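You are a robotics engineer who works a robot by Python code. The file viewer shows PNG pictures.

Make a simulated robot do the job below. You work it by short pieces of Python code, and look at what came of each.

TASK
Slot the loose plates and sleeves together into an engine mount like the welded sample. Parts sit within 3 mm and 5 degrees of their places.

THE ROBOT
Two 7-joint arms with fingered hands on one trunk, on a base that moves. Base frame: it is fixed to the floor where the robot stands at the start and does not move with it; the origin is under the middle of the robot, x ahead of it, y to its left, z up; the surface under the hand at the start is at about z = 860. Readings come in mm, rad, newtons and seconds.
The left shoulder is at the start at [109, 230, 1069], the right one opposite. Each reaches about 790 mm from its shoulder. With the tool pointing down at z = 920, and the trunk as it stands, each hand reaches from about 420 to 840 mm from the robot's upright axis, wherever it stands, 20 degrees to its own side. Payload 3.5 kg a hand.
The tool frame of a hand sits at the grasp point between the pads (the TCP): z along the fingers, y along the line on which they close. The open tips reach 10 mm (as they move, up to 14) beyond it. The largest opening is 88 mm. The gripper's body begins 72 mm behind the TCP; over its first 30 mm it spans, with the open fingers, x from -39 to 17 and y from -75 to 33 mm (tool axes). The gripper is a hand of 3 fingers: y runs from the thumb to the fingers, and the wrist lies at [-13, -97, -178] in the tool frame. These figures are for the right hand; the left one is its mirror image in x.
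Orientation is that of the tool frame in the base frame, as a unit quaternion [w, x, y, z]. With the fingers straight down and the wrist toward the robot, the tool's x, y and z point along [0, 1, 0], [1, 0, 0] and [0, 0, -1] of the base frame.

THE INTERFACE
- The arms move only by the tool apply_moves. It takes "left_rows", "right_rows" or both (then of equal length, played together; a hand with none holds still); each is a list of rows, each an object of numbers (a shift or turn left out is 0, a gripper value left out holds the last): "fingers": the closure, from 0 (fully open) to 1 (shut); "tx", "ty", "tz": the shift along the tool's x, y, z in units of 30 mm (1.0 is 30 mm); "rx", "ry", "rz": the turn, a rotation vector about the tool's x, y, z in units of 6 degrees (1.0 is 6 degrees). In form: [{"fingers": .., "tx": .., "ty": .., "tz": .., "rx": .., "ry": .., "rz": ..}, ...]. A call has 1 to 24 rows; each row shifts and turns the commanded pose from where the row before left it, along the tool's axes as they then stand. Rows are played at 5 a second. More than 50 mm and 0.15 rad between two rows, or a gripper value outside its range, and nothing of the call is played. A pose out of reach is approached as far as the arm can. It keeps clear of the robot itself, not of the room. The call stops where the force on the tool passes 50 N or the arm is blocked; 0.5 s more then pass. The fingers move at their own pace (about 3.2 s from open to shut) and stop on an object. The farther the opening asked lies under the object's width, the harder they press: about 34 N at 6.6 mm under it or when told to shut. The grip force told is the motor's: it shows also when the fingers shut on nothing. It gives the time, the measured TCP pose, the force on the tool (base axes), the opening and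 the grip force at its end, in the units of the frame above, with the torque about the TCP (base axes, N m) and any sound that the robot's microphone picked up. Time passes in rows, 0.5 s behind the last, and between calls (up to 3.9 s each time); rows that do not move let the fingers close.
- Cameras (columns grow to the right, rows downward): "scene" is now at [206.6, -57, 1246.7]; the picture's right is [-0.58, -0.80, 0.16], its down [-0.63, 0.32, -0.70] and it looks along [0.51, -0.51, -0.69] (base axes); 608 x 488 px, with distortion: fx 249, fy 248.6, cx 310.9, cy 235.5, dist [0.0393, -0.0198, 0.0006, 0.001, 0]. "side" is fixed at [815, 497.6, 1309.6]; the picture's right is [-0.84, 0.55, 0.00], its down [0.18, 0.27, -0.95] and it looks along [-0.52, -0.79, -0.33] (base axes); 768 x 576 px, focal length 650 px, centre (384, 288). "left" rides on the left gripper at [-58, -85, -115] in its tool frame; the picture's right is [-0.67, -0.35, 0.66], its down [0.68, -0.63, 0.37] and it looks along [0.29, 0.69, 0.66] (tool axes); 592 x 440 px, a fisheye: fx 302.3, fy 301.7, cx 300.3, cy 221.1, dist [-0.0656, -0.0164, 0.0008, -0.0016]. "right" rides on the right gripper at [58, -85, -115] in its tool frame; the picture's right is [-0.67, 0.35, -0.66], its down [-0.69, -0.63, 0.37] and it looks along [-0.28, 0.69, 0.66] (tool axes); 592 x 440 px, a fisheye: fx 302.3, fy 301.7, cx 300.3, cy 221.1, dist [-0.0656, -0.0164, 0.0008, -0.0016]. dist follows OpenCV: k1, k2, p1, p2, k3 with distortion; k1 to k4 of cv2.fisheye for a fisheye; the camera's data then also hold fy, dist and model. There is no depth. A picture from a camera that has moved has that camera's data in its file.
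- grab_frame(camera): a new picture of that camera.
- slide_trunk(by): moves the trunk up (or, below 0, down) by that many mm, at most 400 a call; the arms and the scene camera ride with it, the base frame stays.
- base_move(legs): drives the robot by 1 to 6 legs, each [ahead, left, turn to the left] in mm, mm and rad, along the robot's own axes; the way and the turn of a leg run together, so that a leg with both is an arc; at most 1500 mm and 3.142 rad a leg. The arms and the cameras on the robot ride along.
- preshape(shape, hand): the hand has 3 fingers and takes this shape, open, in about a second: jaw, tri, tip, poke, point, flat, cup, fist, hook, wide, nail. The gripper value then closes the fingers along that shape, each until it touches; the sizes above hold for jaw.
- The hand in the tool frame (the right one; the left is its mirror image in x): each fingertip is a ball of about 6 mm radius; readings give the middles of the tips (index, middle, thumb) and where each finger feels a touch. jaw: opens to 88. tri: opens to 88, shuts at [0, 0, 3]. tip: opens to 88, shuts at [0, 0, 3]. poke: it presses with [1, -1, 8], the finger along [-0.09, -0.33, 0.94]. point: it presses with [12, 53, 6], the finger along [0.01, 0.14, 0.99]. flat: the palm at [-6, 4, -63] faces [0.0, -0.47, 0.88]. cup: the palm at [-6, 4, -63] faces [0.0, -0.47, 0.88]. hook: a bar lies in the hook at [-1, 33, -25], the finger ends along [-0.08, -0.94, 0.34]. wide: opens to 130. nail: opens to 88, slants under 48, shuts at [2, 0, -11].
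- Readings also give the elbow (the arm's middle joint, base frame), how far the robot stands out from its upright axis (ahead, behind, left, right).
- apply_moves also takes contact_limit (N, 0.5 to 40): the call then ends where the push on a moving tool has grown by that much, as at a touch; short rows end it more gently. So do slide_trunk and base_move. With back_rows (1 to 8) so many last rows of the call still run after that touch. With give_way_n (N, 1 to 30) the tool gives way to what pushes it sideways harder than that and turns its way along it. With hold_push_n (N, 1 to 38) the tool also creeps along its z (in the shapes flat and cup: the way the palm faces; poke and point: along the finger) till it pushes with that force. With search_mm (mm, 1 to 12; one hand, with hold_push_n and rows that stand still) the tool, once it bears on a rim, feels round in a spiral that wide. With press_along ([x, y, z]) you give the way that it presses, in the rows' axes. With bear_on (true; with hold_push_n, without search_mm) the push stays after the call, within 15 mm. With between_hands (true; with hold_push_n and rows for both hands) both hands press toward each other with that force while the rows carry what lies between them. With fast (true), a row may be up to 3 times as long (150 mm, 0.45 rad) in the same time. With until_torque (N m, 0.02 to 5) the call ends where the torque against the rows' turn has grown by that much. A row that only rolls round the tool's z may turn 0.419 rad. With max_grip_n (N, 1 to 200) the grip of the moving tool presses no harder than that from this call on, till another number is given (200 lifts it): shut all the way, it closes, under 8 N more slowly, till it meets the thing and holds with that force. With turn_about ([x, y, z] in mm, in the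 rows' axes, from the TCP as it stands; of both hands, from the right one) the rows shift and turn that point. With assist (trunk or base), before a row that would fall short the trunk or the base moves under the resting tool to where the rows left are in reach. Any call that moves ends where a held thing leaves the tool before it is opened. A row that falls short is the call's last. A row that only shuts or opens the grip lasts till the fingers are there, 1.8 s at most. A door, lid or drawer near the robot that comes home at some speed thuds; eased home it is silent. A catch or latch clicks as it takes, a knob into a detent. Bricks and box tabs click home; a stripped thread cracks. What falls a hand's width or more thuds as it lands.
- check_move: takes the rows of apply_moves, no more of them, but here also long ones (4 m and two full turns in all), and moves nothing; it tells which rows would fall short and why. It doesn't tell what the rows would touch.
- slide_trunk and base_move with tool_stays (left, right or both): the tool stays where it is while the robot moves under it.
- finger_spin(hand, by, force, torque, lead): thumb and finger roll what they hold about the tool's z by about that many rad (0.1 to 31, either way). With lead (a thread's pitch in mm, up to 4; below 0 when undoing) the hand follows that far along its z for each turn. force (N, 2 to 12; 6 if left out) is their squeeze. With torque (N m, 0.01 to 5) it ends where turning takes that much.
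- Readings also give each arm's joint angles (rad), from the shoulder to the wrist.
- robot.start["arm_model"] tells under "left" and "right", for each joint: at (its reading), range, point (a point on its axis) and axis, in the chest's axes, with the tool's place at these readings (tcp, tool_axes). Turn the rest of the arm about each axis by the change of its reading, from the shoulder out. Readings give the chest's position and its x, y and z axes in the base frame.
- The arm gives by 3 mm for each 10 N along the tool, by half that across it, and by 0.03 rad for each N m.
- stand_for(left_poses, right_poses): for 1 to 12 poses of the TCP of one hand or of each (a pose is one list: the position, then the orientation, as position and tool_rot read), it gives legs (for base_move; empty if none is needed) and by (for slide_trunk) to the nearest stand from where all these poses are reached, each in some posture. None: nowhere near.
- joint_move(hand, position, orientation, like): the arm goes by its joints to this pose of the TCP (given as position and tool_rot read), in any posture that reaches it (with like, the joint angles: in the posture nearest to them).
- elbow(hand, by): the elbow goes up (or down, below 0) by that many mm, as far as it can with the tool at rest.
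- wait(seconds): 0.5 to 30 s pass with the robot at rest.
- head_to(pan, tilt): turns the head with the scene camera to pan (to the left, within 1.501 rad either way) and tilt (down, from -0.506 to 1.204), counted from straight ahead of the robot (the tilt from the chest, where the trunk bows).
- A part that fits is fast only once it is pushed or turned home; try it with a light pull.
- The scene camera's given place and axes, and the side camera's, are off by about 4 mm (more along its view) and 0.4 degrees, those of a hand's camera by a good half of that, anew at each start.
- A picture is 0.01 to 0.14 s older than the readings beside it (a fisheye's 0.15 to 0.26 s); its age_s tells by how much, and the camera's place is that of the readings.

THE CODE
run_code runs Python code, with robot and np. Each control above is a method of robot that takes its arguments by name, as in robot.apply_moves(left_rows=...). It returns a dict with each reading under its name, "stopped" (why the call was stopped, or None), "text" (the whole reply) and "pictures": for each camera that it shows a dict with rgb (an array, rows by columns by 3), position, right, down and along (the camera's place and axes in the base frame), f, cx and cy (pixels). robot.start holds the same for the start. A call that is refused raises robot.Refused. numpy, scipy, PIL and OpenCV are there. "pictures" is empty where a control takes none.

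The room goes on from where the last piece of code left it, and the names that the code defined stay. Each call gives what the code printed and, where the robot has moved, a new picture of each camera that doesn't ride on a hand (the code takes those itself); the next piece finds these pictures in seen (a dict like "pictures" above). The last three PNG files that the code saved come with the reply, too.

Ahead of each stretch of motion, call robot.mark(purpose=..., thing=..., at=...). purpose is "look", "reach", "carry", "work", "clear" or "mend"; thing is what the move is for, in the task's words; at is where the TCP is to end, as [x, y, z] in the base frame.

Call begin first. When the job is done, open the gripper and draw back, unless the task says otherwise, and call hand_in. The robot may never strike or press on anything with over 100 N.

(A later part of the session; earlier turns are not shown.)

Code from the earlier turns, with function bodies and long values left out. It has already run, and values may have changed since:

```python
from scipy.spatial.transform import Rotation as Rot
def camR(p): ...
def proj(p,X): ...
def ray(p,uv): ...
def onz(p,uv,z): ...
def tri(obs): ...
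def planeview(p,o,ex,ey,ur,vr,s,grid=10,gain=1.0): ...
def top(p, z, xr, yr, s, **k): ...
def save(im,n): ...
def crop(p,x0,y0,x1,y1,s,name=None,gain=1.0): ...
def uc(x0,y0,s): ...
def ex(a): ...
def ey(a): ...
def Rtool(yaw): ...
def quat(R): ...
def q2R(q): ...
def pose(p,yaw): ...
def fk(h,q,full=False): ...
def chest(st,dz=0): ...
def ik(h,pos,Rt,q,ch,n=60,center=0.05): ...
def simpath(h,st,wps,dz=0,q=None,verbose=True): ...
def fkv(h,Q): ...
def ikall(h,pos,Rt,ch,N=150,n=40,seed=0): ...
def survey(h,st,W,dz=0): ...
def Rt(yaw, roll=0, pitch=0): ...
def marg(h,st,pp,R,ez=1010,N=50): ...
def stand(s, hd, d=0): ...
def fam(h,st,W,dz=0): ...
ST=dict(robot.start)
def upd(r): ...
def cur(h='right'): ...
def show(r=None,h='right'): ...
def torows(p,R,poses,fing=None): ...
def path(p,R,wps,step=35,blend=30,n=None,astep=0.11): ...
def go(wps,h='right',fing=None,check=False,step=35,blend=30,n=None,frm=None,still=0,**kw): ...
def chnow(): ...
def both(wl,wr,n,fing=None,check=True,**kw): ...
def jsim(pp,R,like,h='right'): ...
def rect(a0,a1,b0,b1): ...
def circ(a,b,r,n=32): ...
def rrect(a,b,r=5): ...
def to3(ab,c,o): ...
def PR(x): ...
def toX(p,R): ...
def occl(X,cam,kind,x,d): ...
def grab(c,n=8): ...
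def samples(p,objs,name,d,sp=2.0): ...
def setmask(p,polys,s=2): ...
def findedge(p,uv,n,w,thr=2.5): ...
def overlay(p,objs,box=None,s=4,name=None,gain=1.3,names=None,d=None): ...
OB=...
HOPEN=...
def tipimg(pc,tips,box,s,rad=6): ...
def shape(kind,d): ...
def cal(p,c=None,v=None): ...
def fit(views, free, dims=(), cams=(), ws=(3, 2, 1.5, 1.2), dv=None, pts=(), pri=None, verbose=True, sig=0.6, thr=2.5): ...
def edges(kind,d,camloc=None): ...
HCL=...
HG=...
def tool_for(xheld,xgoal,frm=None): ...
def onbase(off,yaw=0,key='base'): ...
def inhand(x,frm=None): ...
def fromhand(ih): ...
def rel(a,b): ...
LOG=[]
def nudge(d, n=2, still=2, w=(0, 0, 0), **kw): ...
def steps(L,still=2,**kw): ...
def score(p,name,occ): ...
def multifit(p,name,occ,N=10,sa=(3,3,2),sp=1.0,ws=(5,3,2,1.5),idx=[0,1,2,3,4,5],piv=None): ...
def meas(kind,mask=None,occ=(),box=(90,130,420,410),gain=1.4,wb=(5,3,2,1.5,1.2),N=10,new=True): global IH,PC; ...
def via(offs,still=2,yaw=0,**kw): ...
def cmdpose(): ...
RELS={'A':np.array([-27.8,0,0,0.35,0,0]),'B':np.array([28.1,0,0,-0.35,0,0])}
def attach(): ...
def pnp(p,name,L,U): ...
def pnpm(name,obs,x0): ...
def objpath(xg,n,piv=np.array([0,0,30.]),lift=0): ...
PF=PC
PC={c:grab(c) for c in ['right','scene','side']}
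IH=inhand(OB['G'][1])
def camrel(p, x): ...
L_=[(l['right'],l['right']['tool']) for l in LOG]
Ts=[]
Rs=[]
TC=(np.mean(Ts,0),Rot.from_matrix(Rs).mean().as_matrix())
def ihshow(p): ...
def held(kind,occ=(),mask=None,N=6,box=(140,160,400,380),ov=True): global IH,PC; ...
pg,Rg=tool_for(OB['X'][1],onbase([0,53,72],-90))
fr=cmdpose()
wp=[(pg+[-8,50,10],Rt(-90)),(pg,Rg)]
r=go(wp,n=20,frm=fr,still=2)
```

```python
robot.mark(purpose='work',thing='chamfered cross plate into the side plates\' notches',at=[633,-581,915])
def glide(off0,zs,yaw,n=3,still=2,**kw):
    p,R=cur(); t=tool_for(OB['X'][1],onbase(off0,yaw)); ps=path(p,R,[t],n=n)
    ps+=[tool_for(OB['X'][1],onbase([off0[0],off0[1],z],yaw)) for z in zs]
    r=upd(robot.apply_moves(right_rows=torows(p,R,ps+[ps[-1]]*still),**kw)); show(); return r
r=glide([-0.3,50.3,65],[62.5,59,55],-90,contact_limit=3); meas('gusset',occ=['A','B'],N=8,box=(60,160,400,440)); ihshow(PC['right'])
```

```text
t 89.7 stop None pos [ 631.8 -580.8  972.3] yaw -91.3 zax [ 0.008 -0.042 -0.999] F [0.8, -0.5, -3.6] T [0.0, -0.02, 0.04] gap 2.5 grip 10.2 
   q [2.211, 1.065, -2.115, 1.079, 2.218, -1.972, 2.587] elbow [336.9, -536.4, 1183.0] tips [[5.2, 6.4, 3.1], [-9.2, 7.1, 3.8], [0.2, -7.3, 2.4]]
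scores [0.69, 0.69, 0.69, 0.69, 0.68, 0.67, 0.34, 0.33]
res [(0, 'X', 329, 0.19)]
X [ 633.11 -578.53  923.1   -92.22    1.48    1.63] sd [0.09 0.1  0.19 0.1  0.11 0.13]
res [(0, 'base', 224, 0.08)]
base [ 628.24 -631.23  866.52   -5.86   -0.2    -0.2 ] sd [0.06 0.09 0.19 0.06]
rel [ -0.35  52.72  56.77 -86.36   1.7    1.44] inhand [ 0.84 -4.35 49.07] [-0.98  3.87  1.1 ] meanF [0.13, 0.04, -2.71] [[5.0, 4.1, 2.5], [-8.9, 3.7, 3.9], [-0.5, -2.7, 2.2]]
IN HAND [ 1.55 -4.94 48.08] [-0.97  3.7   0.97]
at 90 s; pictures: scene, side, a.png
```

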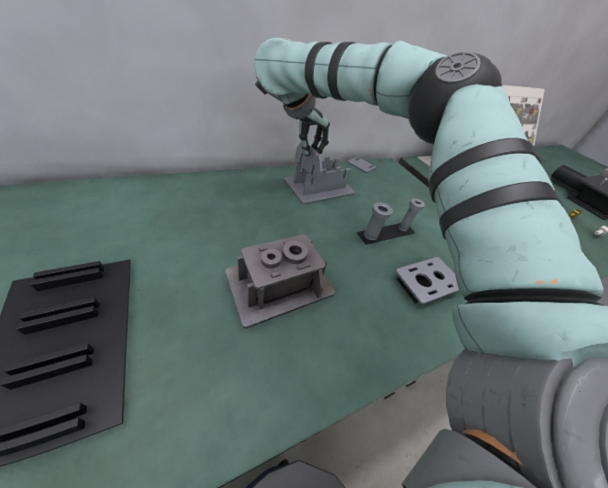

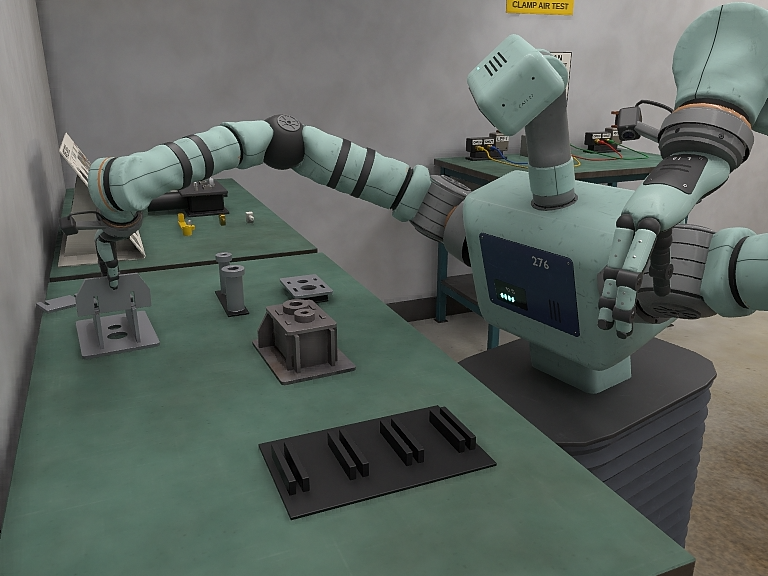

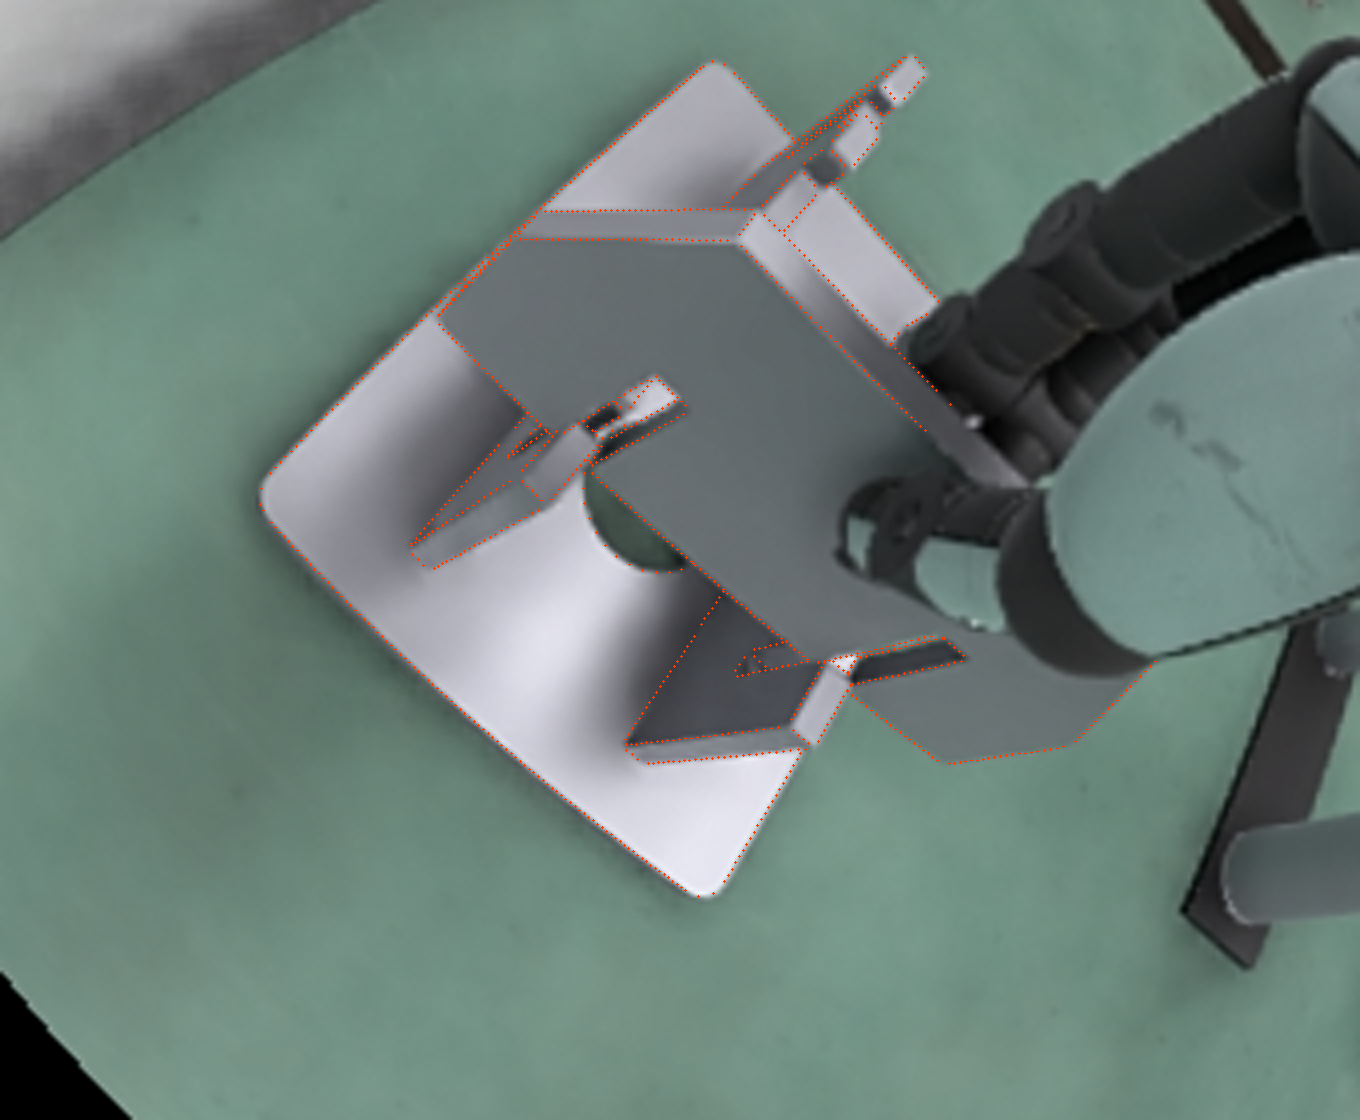

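```python
r=glide([-0.2,50.3,47],[42,37.5,34.5],-89.7,n=4,still=3,contact_limit=3); meas('gusset',occ=['A','B'],N=8,box=(90,140,400,420)); ihshow(PC['right'])
```

```text
t 91.9 stop None pos [ 633.4 -581.2  948. ] yaw -94.3 zax [-0.019 -0.071 -0.997] F [-0.5, 0.3, -4.0] T [0.02, -0.02, -0.02] gap 1.7 grip 10.0 
   q [2.161, 1.007, -2.136, 1.023, 2.246, -1.991, 2.632] elbow [349.8, -525.4, 1172.4] tips [[4.7, 5.7, 2.7], [-9.2, 7.1, 3.8], [0.2, -7.3, 2.4]]
scores [0.75, 0.74, 0.74, 0.74, 0.74, 0.74, 0.34, 0.2]
res [(0, 'X', 258, 0.17)]
X [ 633.44 -579.63  900.93  -95.62   -0.72    0.4 ] sd [0.09 0.11 0.19 0.1  0.12 0.12]
res [(0, 'base', 220, 0.07)]
base [ 628.3  -630.61  866.62   -5.88   -0.2    -0.2 ] sd [0.05 0.08 0.16 0.05]
rel [  0.02  51.12  34.48 -89.74  -0.52   0.2 ] inhand [ 0.55 -4.98 46.83] [-1.25  3.45  1.07] meanF [-0.43, 0.04, -2.63] [[6.2, 2.1, 2.8], [-9.2, 3.1, 3.7], [-0.4, -3.2, 3.1]]
IN HAND [ 1.94 -5.1  48.03] [-1.25  3.45  1.23]
at 92 s; pictures: scene, side, a.png
```

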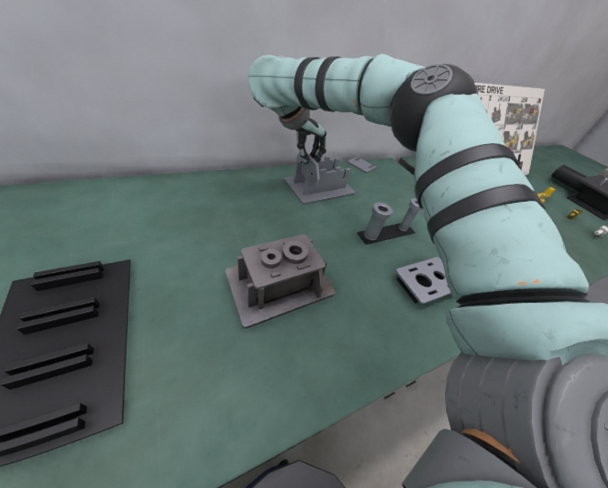

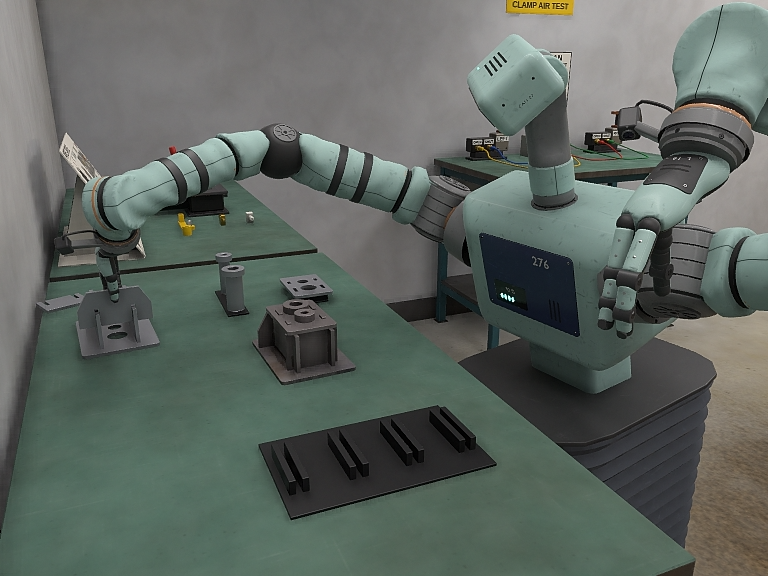

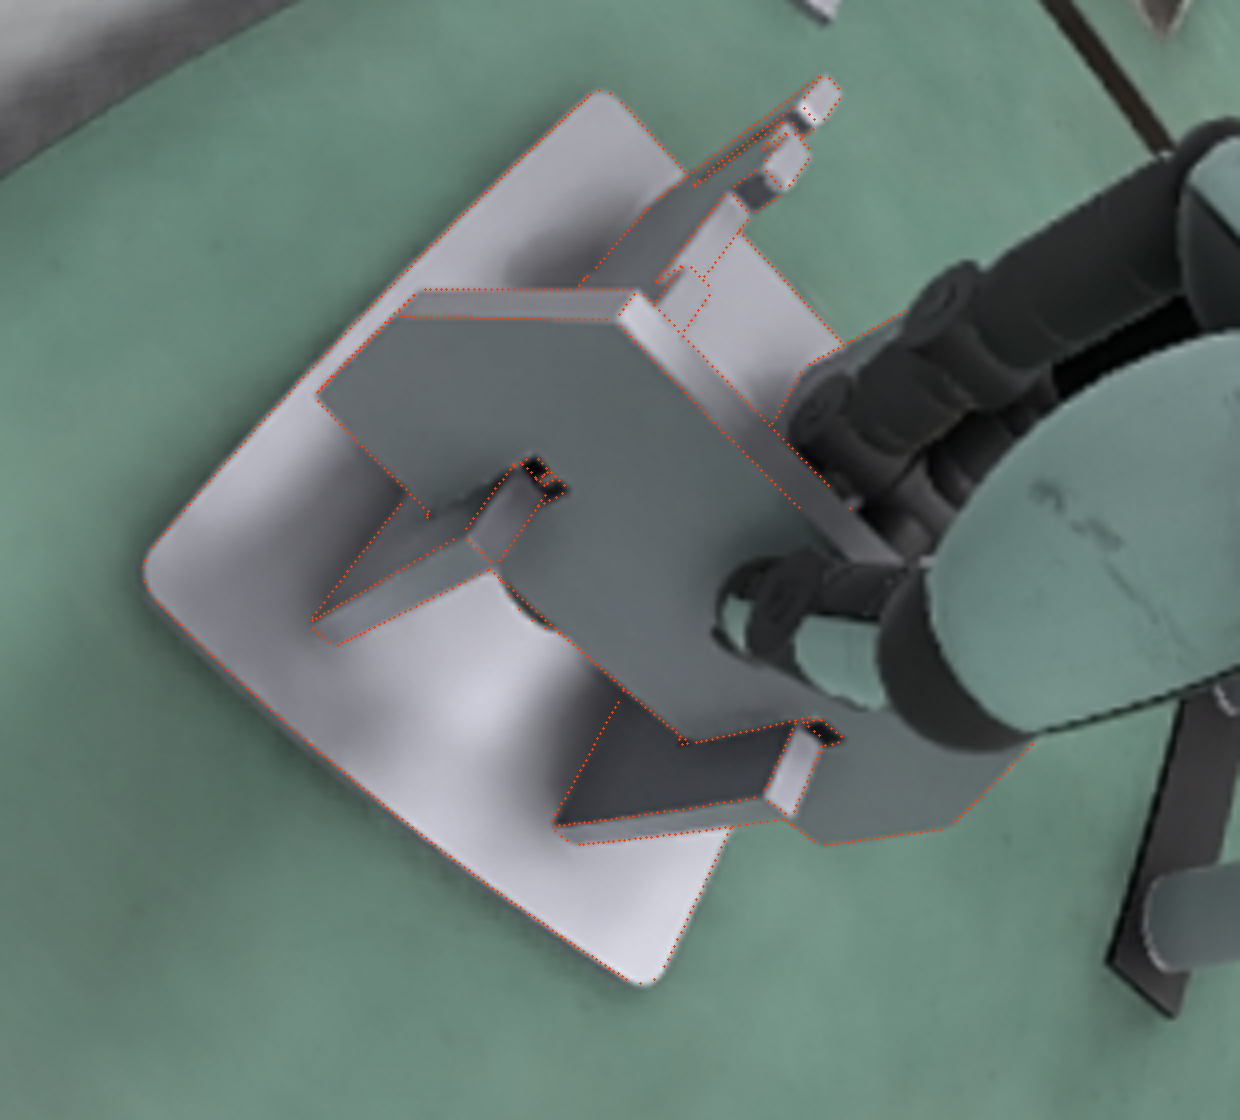

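```python
r=glide([0,50.0,33],[32,30.5,29,27,24],-90,n=2,still=2,contact_limit=3); meas('gusset',occ=['A','B'],N=5,box=(90,140,400,420)); ihshow(PC['right'])
```

```text
t 93.9 stop None pos [ 633.7 -582.6  939.3] yaw -94.2 zax [-0.016 -0.063 -0.998] F [1.2, 0.4, -2.8] T [0.05, 0.01, 0.05] gap 1.9 grip 10.2 
   q [2.143, 1.016, -2.131, 1.037, 2.227, -1.962, 2.632] elbow [347.6, -529.6, 1167.9] tips [[4.7, 5.7, 2.7], [-8.7, 6.4, 4.2], [1.1, -8.5, 1.5]]
scores [0.69, 0.69, 0.69, 0.4, 0.37]
res [(0, 'X', 260, 0.19)]
X [ 634.74 -581.06  889.69  -96.22   -0.63    1.13] sd [0.09 0.1  0.19 0.1  0.11 0.13]
res [(0, 'base', 221, 0.08)]
base [ 629.26 -630.55  865.84   -5.93   -0.2    -0.2 ] sd [0.05 0.08 0.16 0.05]
rel [  0.42  49.71  24.02 -90.28  -0.43   0.93] inhand [ 1.5  -4.81 49.39] [-1.96  3.09  1.67] meanF [-0.09, 0.54, -2.95] [[6.0, 2.7, 2.0], [-8.9, 1.8, 4.1], [1.2, -2.5, 3.2]]
IN HAND [ 2.52 -5.05 47.81] [-1.82  3.11  1.69]
at 94 s; pictures: scene, side, a.png
```

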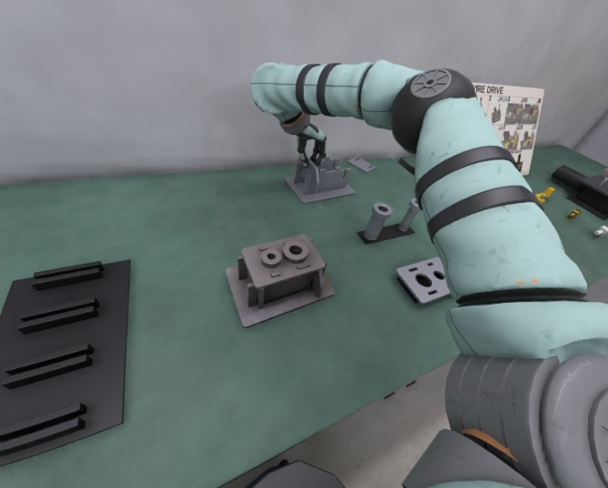

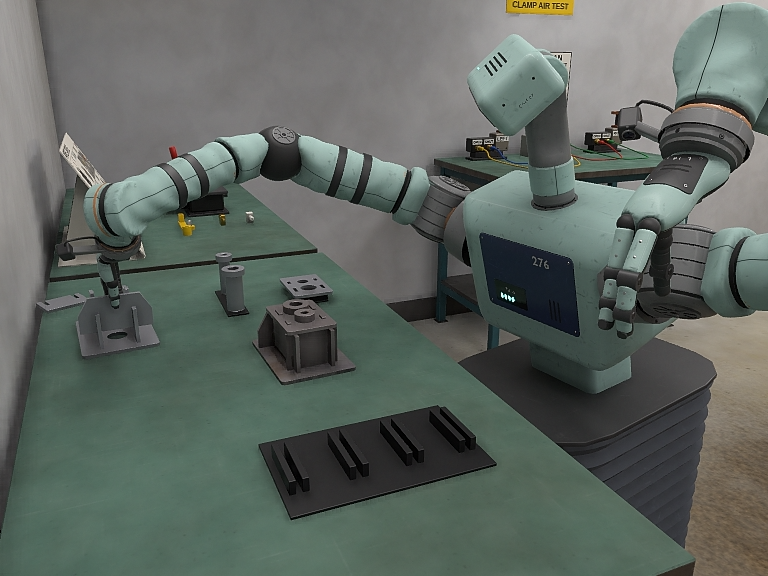

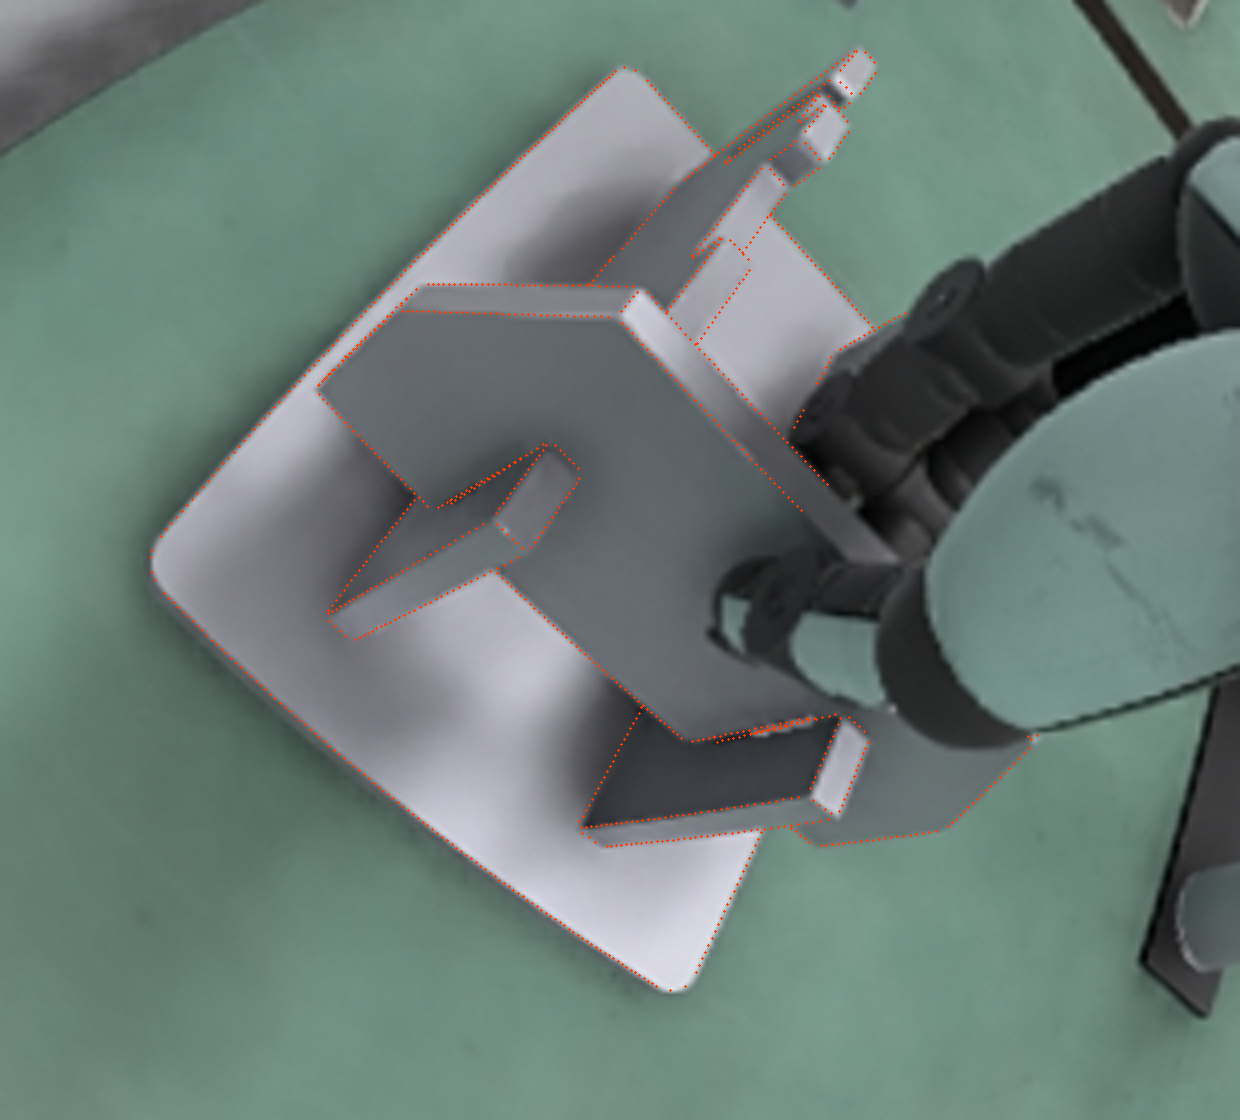

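```python
r=glide([0.1,49.8,16],[11.5,7,3.5,1,-1,-2.5],-90,n=2,still=2,contact_limit=6); meas('gusset',occ=['A','B'],N=5,box=(90,110,400,400)); ihshow(PC['right'])
```

```text
t 96.1 stop None pos [ 634.2 -583.7  914.2] yaw -94.3 zax [-0.034 -0.053 -0.998] F [1.2, -0.3, 2.3] T [-0.04, 0.01, -0.02] gap 1.9 grip 9.6 
   q [2.091, 1.0, -2.122, 1.019, 2.213, -1.927, 2.618] elbow [354.3, -527.0, 1155.0] tips [[4.7, 5.7, 2.7], [-8.7, 6.4, 4.2], [1.1, -8.5, 1.5]]
scores [0.72, 0.71, 0.71, 0.71, 0.3]
res [(0, 'X', 238, 0.19)]
X [ 634.24 -580.63  866.65  -96.23   -0.73   -0.07] sd [0.09 0.11 0.18 0.11 0.13 0.13]
res [(0, 'base', 249, 0.06)]
base [ 629.34 -630.16  866.38   -5.97   -0.2    -0.2 ] sd [0.05 0.07 0.15 0.05]
rel [ -0.28  49.77   0.44 -90.26  -0.53  -0.27] inhand [ 1.23 -5.68 47.29] [-1.85  2.48  1.54] meanF [0.92, 0.16, 1.75] [[5.6, 3.3, 1.9], [-9.4, 2.2, 3.8], [0.8, -3.2, 2.4]]
IN HAND [ 2.57 -4.67 47.21] [-1.86  2.58  1.54]
at 96 s; pictures: scene, side, a.png
```

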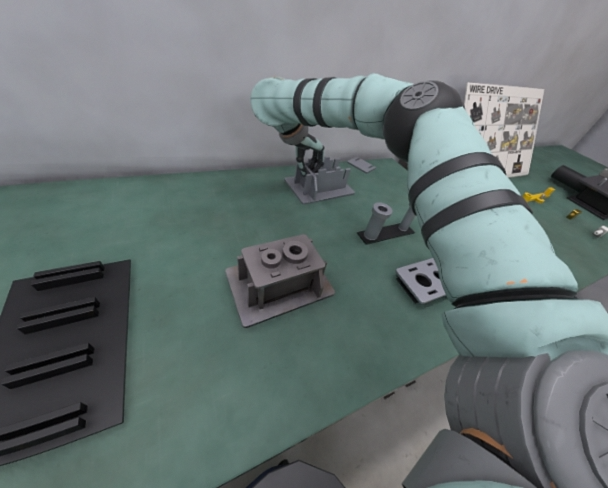

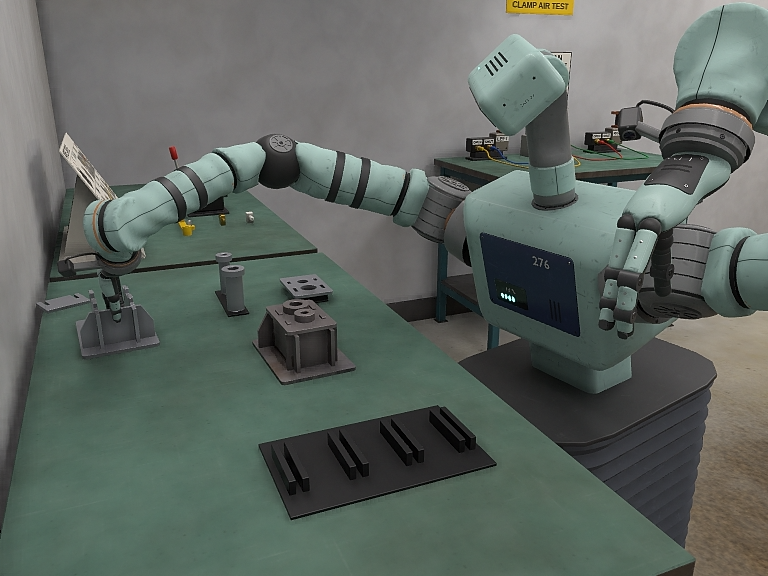

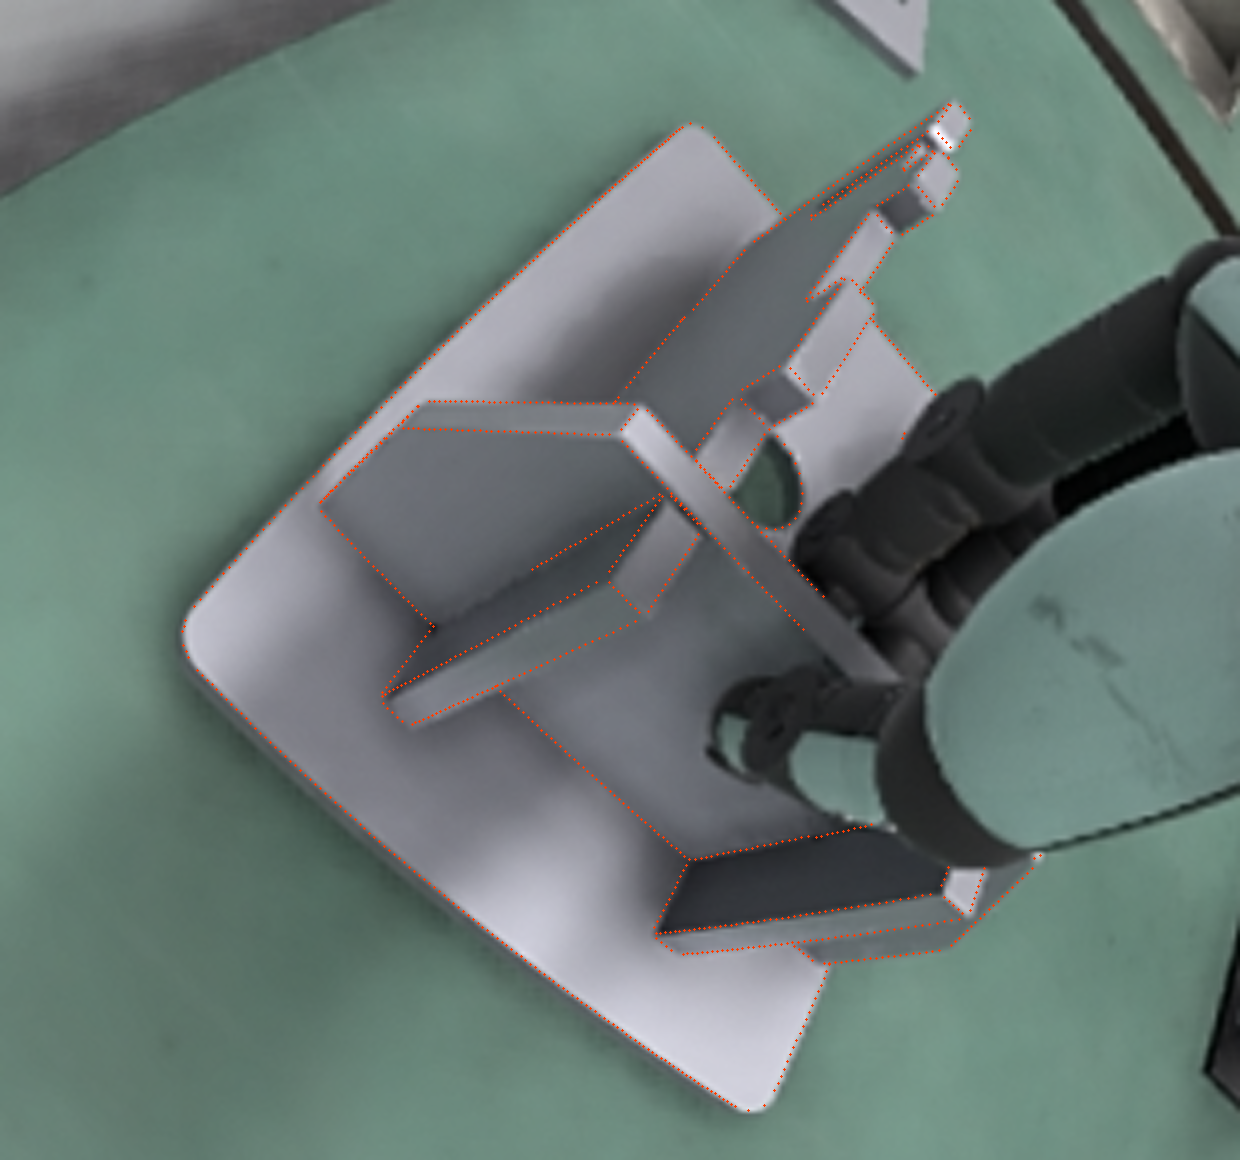

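```python
robot.mark(purpose='clear',thing='chamfered cross plate',at=[634,-584,970])
r=upd(robot.apply_moves(right_rows=[{'fingers':0.75}])); show()
p,R=cur(); r=go([(p+[0,0,56],R)],step=18,still=1)
PC={c:grab(c) for c in ['right','scene','side']}; LOG.append(PC); setmask(PC['right'],HCL)
RELS['G']=np.array([0,50,0,-90,0,0.]); attach()
fit([(PC['right'],['G','base'],['A','B'])],{'G':[0,1,2,3,4,5],'base':[0,1,2,3]},ws=(5,3,2,1.5)); print(rel('G','base').round(2))
# the fallen plate as a flat part: x along its length, y toward its top edge, origin in the middle of its upper face
_shape2=shape
def shape(kind,d):
    if kind=='pflat': l,_,_=_shape2('plain',d); return [l[0]-[0,30]],(-6,0),'h'
    return _shape2(kind,d)
OB['F']=['pflat',np.array([677.5,-843.5,866.5,11.5,0,0])]
fit([(PC['right'],['F'],[]),(PF['right'],['F'],[]),(PC['scene'],['F'],[]),(PF['side'],['F'],['B'])],{'F':[0,1,2,3]},ws=(3,2,1.5),dv=(0.8,0.1))
overlay(PC['right'],{k:OB[k] for k in ['F','G','A','B','base']},(60,40,460,420),3,'a.png')
L=[('drag',[604,-874,875],Rt(11.5)),('grab',[600,-848,868],Rt(5)),('r45',[610,-800,950],Rt(0,45)),('r88up',[622,-683,990],Rt(-6,88)),('r88',[622,-683,935],Rt(-6,88)),('r70',[622,-683,930],Rt(-6,70)),('top',[256,-636,882],Rt(-10)),('s1',[411,-623,944],Rt(-10)),('s2',[393,-722,944],Rt(-10)),('up',[628,-630,1040],Rt(-6))]
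print([l[0] for l in L])
for d,s,hd in [(0,300,0),(0,360,0),(0,420,0),(0,360,-10),(0,420,-10),(0,470,-10),(0,300,10),(0,360,10),(0,420,-20)]:
    st=stand(s,hd,d); print(d,s,hd,' '.join('%5.2f'%marg('right',st,p,R,ez=1010,N=400) for n,p,R in L))
```

```text
t 98.5 stop None pos [ 634.3 -583.5  914.7] yaw -94.3 zax [-0.034 -0.053 -0.998] F [0.4, 0.7, 0.8] T [-0.03, -0.02, 0.0] gap 21.1 grip 0.1 
   q [2.093, 1.0, -2.122, 1.019, 2.215, -1.929, 2.62] elbow [354.3, -527.0, 1155.0] tips [[4.5, 17.0, 2.7], [-9.3, 16.7, 4.3], [0.8, -15.7, 1.5]]
t 100.2 stop None pos [ 633.1 -582.2  969. ] yaw -94.3 zax [-0.034 -0.053 -0.998] F [-0.4, 0.4, 0.9] T [-0.01, -0.04, 0.02] gap 21.2 grip 0.1 
   q [2.175, 1.007, -2.112, 0.97, 2.281, -2.047, 2.595] elbow [349.3, -523.9, 1174.1] tips [[4.5, 17.0, 2.7], [-9.3, 16.7, 4.3], [0.8, -15.7, 1.5]]
res [(0, 'G', 211, 0.13), (0, 'base', 240, 0.12)]
G [ 635.1  -582.28  865.96  -96.27   -0.46    0.09] sd [0.14 0.16 0.37 0.13 0.13 0.2 ]
base [ 630.2  -631.79  865.77   -5.99   -0.2    -0.2 ] sd [0.06 0.08 0.16 0.06]
[ -0.28  49.75   0.36 -90.28  -0.26  -0.11]
res [(0, 'F', 90, 0.13), (1, 'F', 71, 0.11), (2, 'F', 31, 0.01), (3, 'F', 56, 0.12)]
F [ 681.11 -846.28  864.98   12.02    0.      0.  ] sd [0.78 0.91 0.87 0.3 ]
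  dv right [ 0.2   0.39  0.58  0.08 -0.    0.01]
  dv right [ 0.1  -0.57  0.03 -0.04 -0.02  0.04]
  dv scene [-0.06  0.    0.01 -0.    0.01  0.  ]
  dv side [-0.23  0.07 -0.08  0.04  0.09  0.02]
['drag', 'grab', 'r45', 'r88up', 'r88', 'r70', 'top', 's1', 's2', 'up']
0 300 0  0.39  0.82 -1.00  0.42  0.30  0.55 -1.00  0.20  0.29  1.10
0 360 0  0.81  1.04  0.58  0.41  0.39  0.56 -1.00  0.17  0.25  1.10
0 420 0  1.01  1.18  0.70  0.49  0.33  0.56 -1.00  0.19  0.18  1.10
0 360 -10  0.40  0.78 -1.00  0.56  0.36  0.60 -1.00  0.31  0.34  0.94
0 420 -10  0.71  0.94  0.50  0.48  0.31  0.47 -1.00  0.35  0.30  0.85
0 470 -10  0.84  1.01  0.69  0.40  0.37  0.38 -1.00  0.43  0.31  0.71
0 300 10  0.65  0.89 -1.00  0.22  0.23  0.36 -1.00  0.08  0.22  1.05
0 360 10  0.89  1.00  0.57  0.18  0.17  0.36 -1.00  0.08  0.11  1.05
0 420 -20 -1.00  0.42 -1.00  0.41 -1.00  0.43 -1.00  0.54  0.46 -1.00
at 100 s; pictures: scene, side, a.png
```

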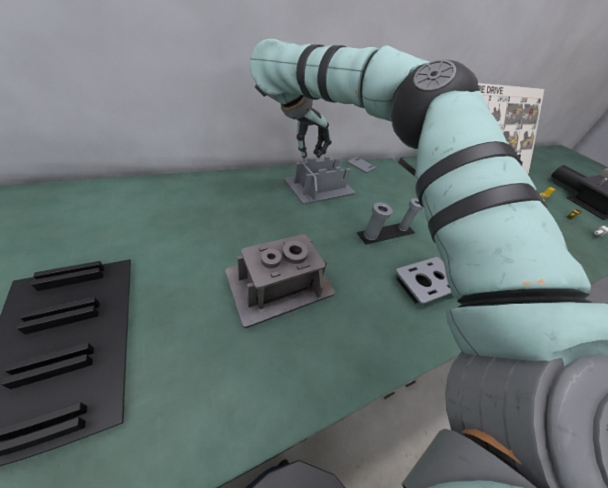

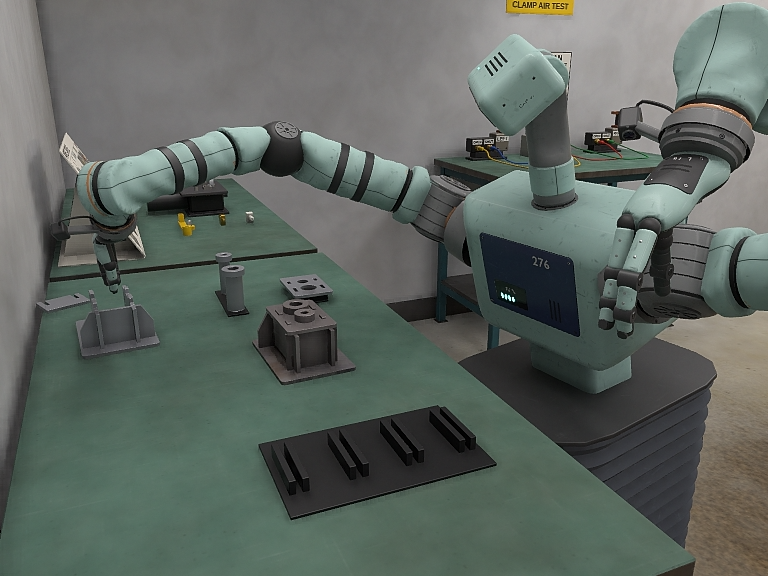

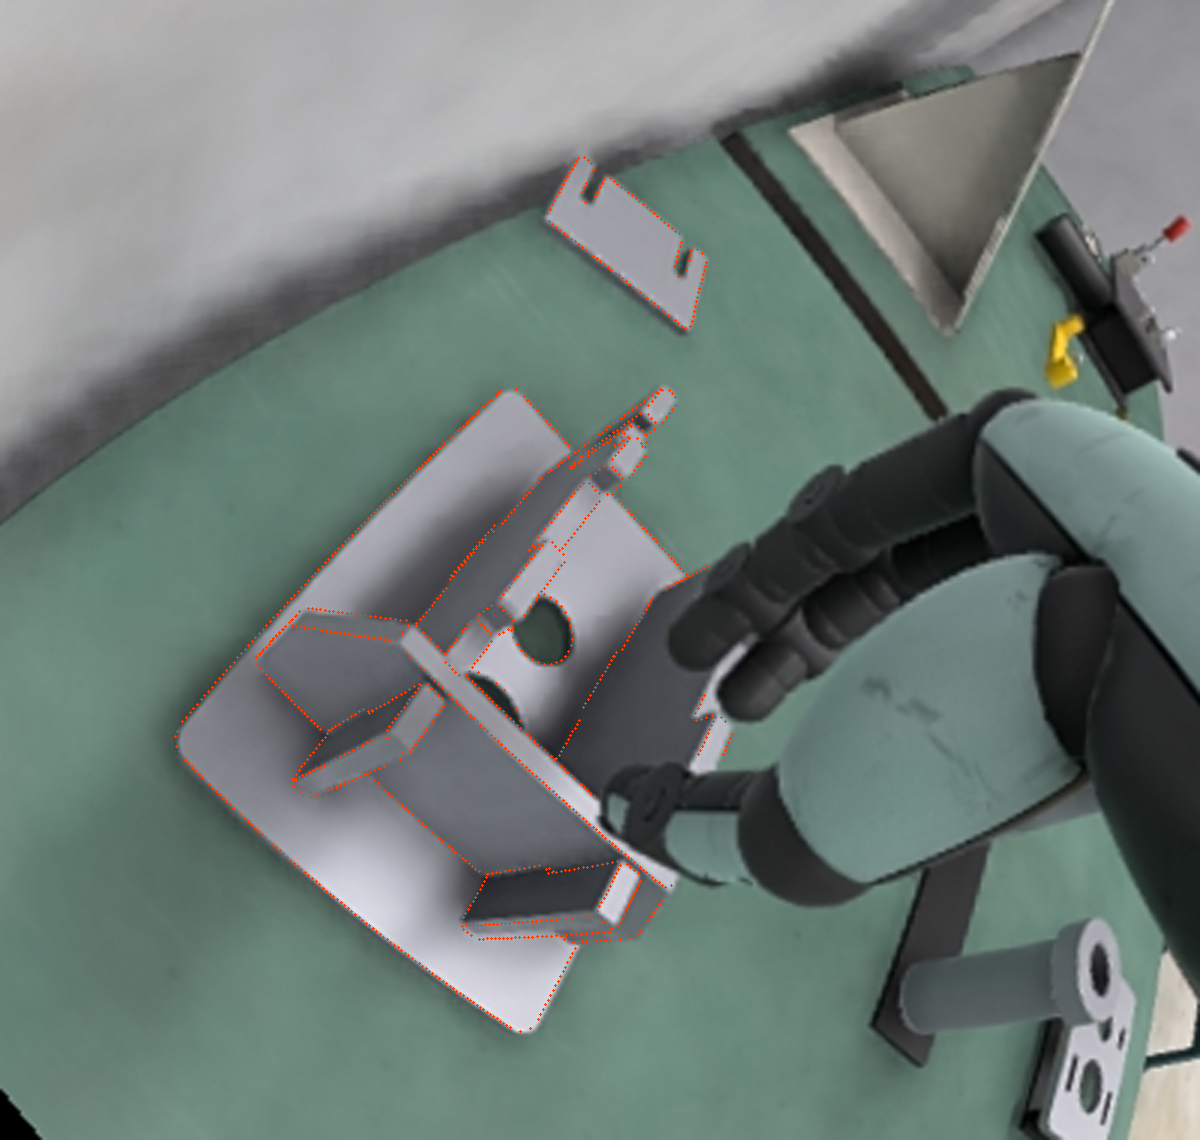

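```python
print('sign base',onz(cal(PC['side']),[[60,266],[145,259]],862).round())
robot.mark(purpose='mend',thing='fallen plain cross plate',at=[590,-800,969])
r=upd(robot.base_move(legs=[[-43,-195,-0.025]])); show(); print(r['robot x, y, heading'])
P8={c:grab(c) for c in ['right','scene','side']}
crop(P8['right'],0,0,592,440,2,'a.png',gain=1.2)
fr=cmdpose()
oF,RF=PR(OB['F'][1]); slot=oF+RF@[-28,-13,0]; print(slot)
Rd=Rt(12); pd_=slot-Rd@[-2.5,49.6,0]; pd_[2]=900; print(pd_)
wp=[(pd_+[-5,15,45],Rt(0)),(pd_,Rd)]
r=go(wp+[(pd_-[0,0,28],Rd),(pd_+[-75,5,-28],Rd)],check=True,n=24,frm=fr)
```

```text
sign base [[  645. -1116.   862.]
 [  465. -1067.   862.]]
t 102.2 stop None pos [ 587.3 -795.   969.2] yaw -95.3 zax [-0.035 -0.052 -0.998] F [-0.3, 0.2, -0.5] T [0.01, -0.01, 0.01] gap 21.2 grip 0.1 
   q [2.175, 1.007, -2.112, 0.97, 2.279, -2.046, 2.595] elbow [302.4, -727.2, 1175.2] tips [[4.5, 17.0, 2.7], [-9.3, 16.7, 4.3], [0.8, -15.7, 1.5]]
[-61.2, -371.2, 0.015]
cmd offset [ 0.6  1.  -1.4] [ 0.01  0.   -0.06] [1400. 1400. 1400.]
[ 656.43194344 -864.82941658  864.97669593]
[ 607.39604322 -872.69646745  900.        ]
24 every row is in reach
right fingertips at the last pose, as now bent (base frame): [[548.0, -860.0, 869.0], [551.0, -874.0, 868.0], [516.0, -871.0, 870.0]]
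at 102 s; pictures: scene, side, a.png
```

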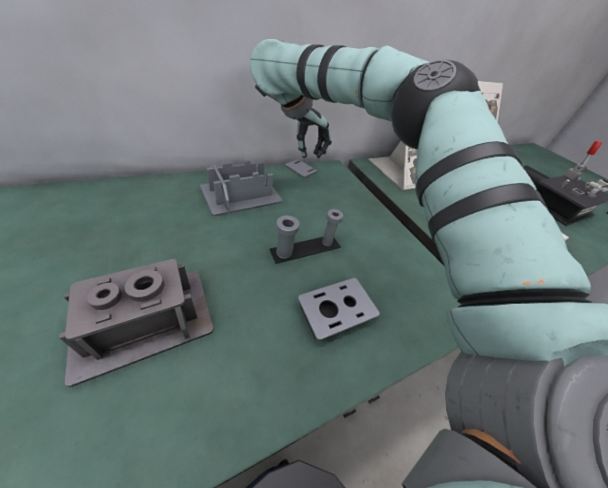

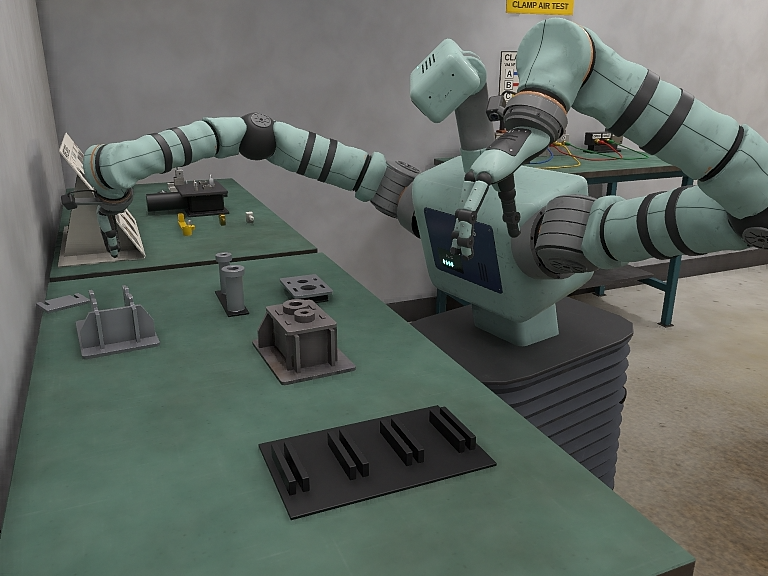

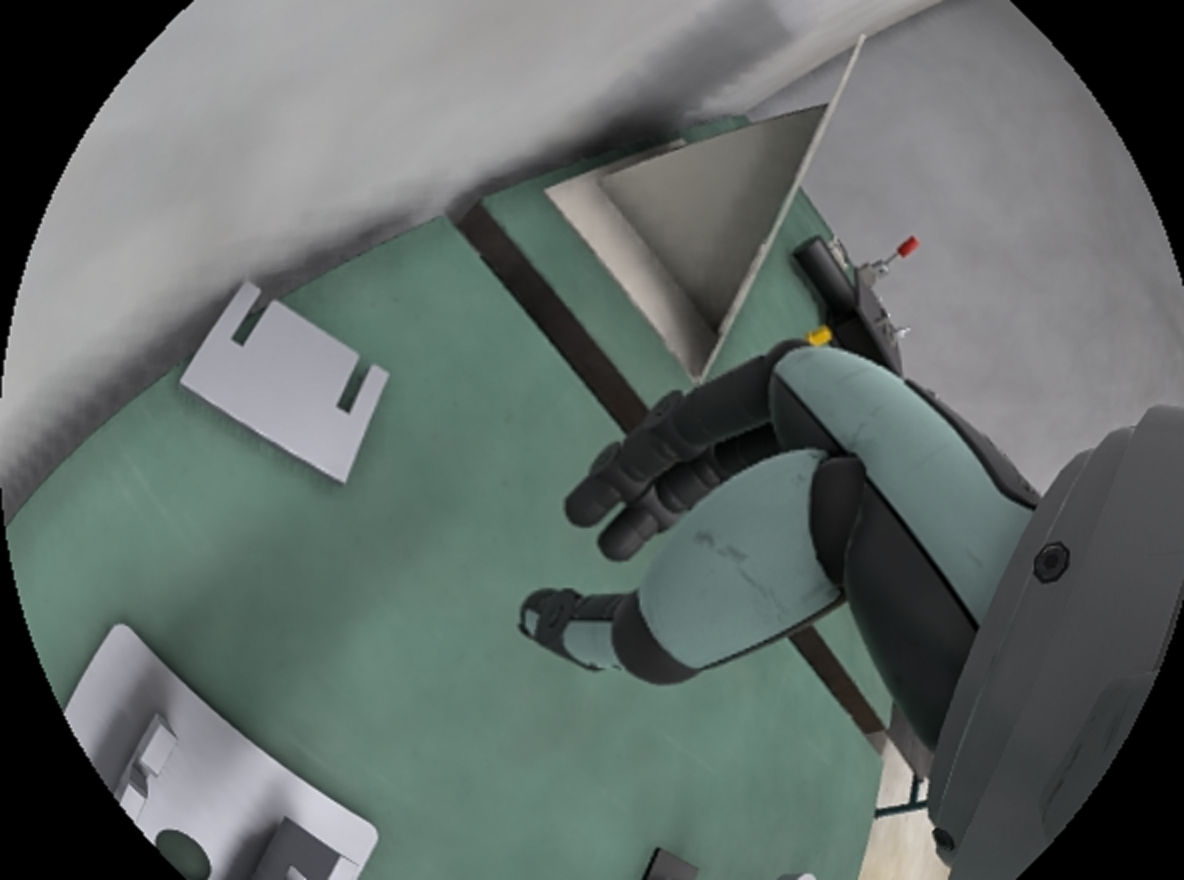

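```python
setmask(P8['right'],HCL)
fit([(P8['right'],['F'],[])],{'F':[0,1,2,3]},ws=(5,3,2,1.5))
oF,RF=PR(OB['F'][1]); slot=oF+RF@[-28,-12,0]
Rd=Rt(OB['F'][1][3]); pd_=slot-Rd@[-2.5,49.6,0]; pd_[2]=890
wp=[(pd_+[-5,12,45],Rt(0)),(pd_,Rd)]
robot.mark(purpose='mend',thing='fallen plain cross plate',at=[float(pd_[0]),float(pd_[1]),872])
r=go(wp,n=20,frm=fr,fing=0.0,still=2)
PC={c:grab(c) for c in ['right','scene','side']}; LOG.append(PC); setmask(PC['right'],[HOPEN])
fit([(PC['right'],['F'],[])],{'F':[0,1,2,3]},ws=(6,3,2,1.5))
overlay(PC['right'],{k:OB[k] for k in ['F']},(180,110,460,400),4,'a.png')
def tipsin(name):
    p,R=cur(); o,Ro=PR(OB[name][1]); return ((np.array(ST['right_fingertips'])@R.T+p-o)@Ro).round(1)
print(tipsin('F'))
```

```text
res [(0, 'F', 191, 0.12)]
F [ 681.92 -847.41  865.89   12.24    0.      0.  ] sd [0.06 0.18 0.28 0.13]
t 106.8 stop None pos [ 608.  -874.7  890.5] yaw 12.1 zax [ 0.004 -0.001 -1.   ] F [-0.8, -0.3, -0.3] T [0.01, 0.02, 0.02] gap 82.6 grip 0.1 
   q [1.634, 1.422, -1.508, 0.949, 2.386, -0.995, -0.178] elbow [229.7, -845.7, 1095.1] tips [[4.8, 49.9, 1.8], [-8.8, 49.3, 4.7], [-0.3, -49.9, 1.0]]
res [(0, 'F', 178, 0.13)]
F [ 679.63 -847.34  870.7    12.46    0.      0.  ] sd [0.27 0.07 0.26 0.14]
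[[ -25.9   -6.8   18.2]
 [ -26.6  -20.4   15.3]
 [-125.7  -11.2   18.6]]
at 107 s; pictures: scene, side, a.png
```

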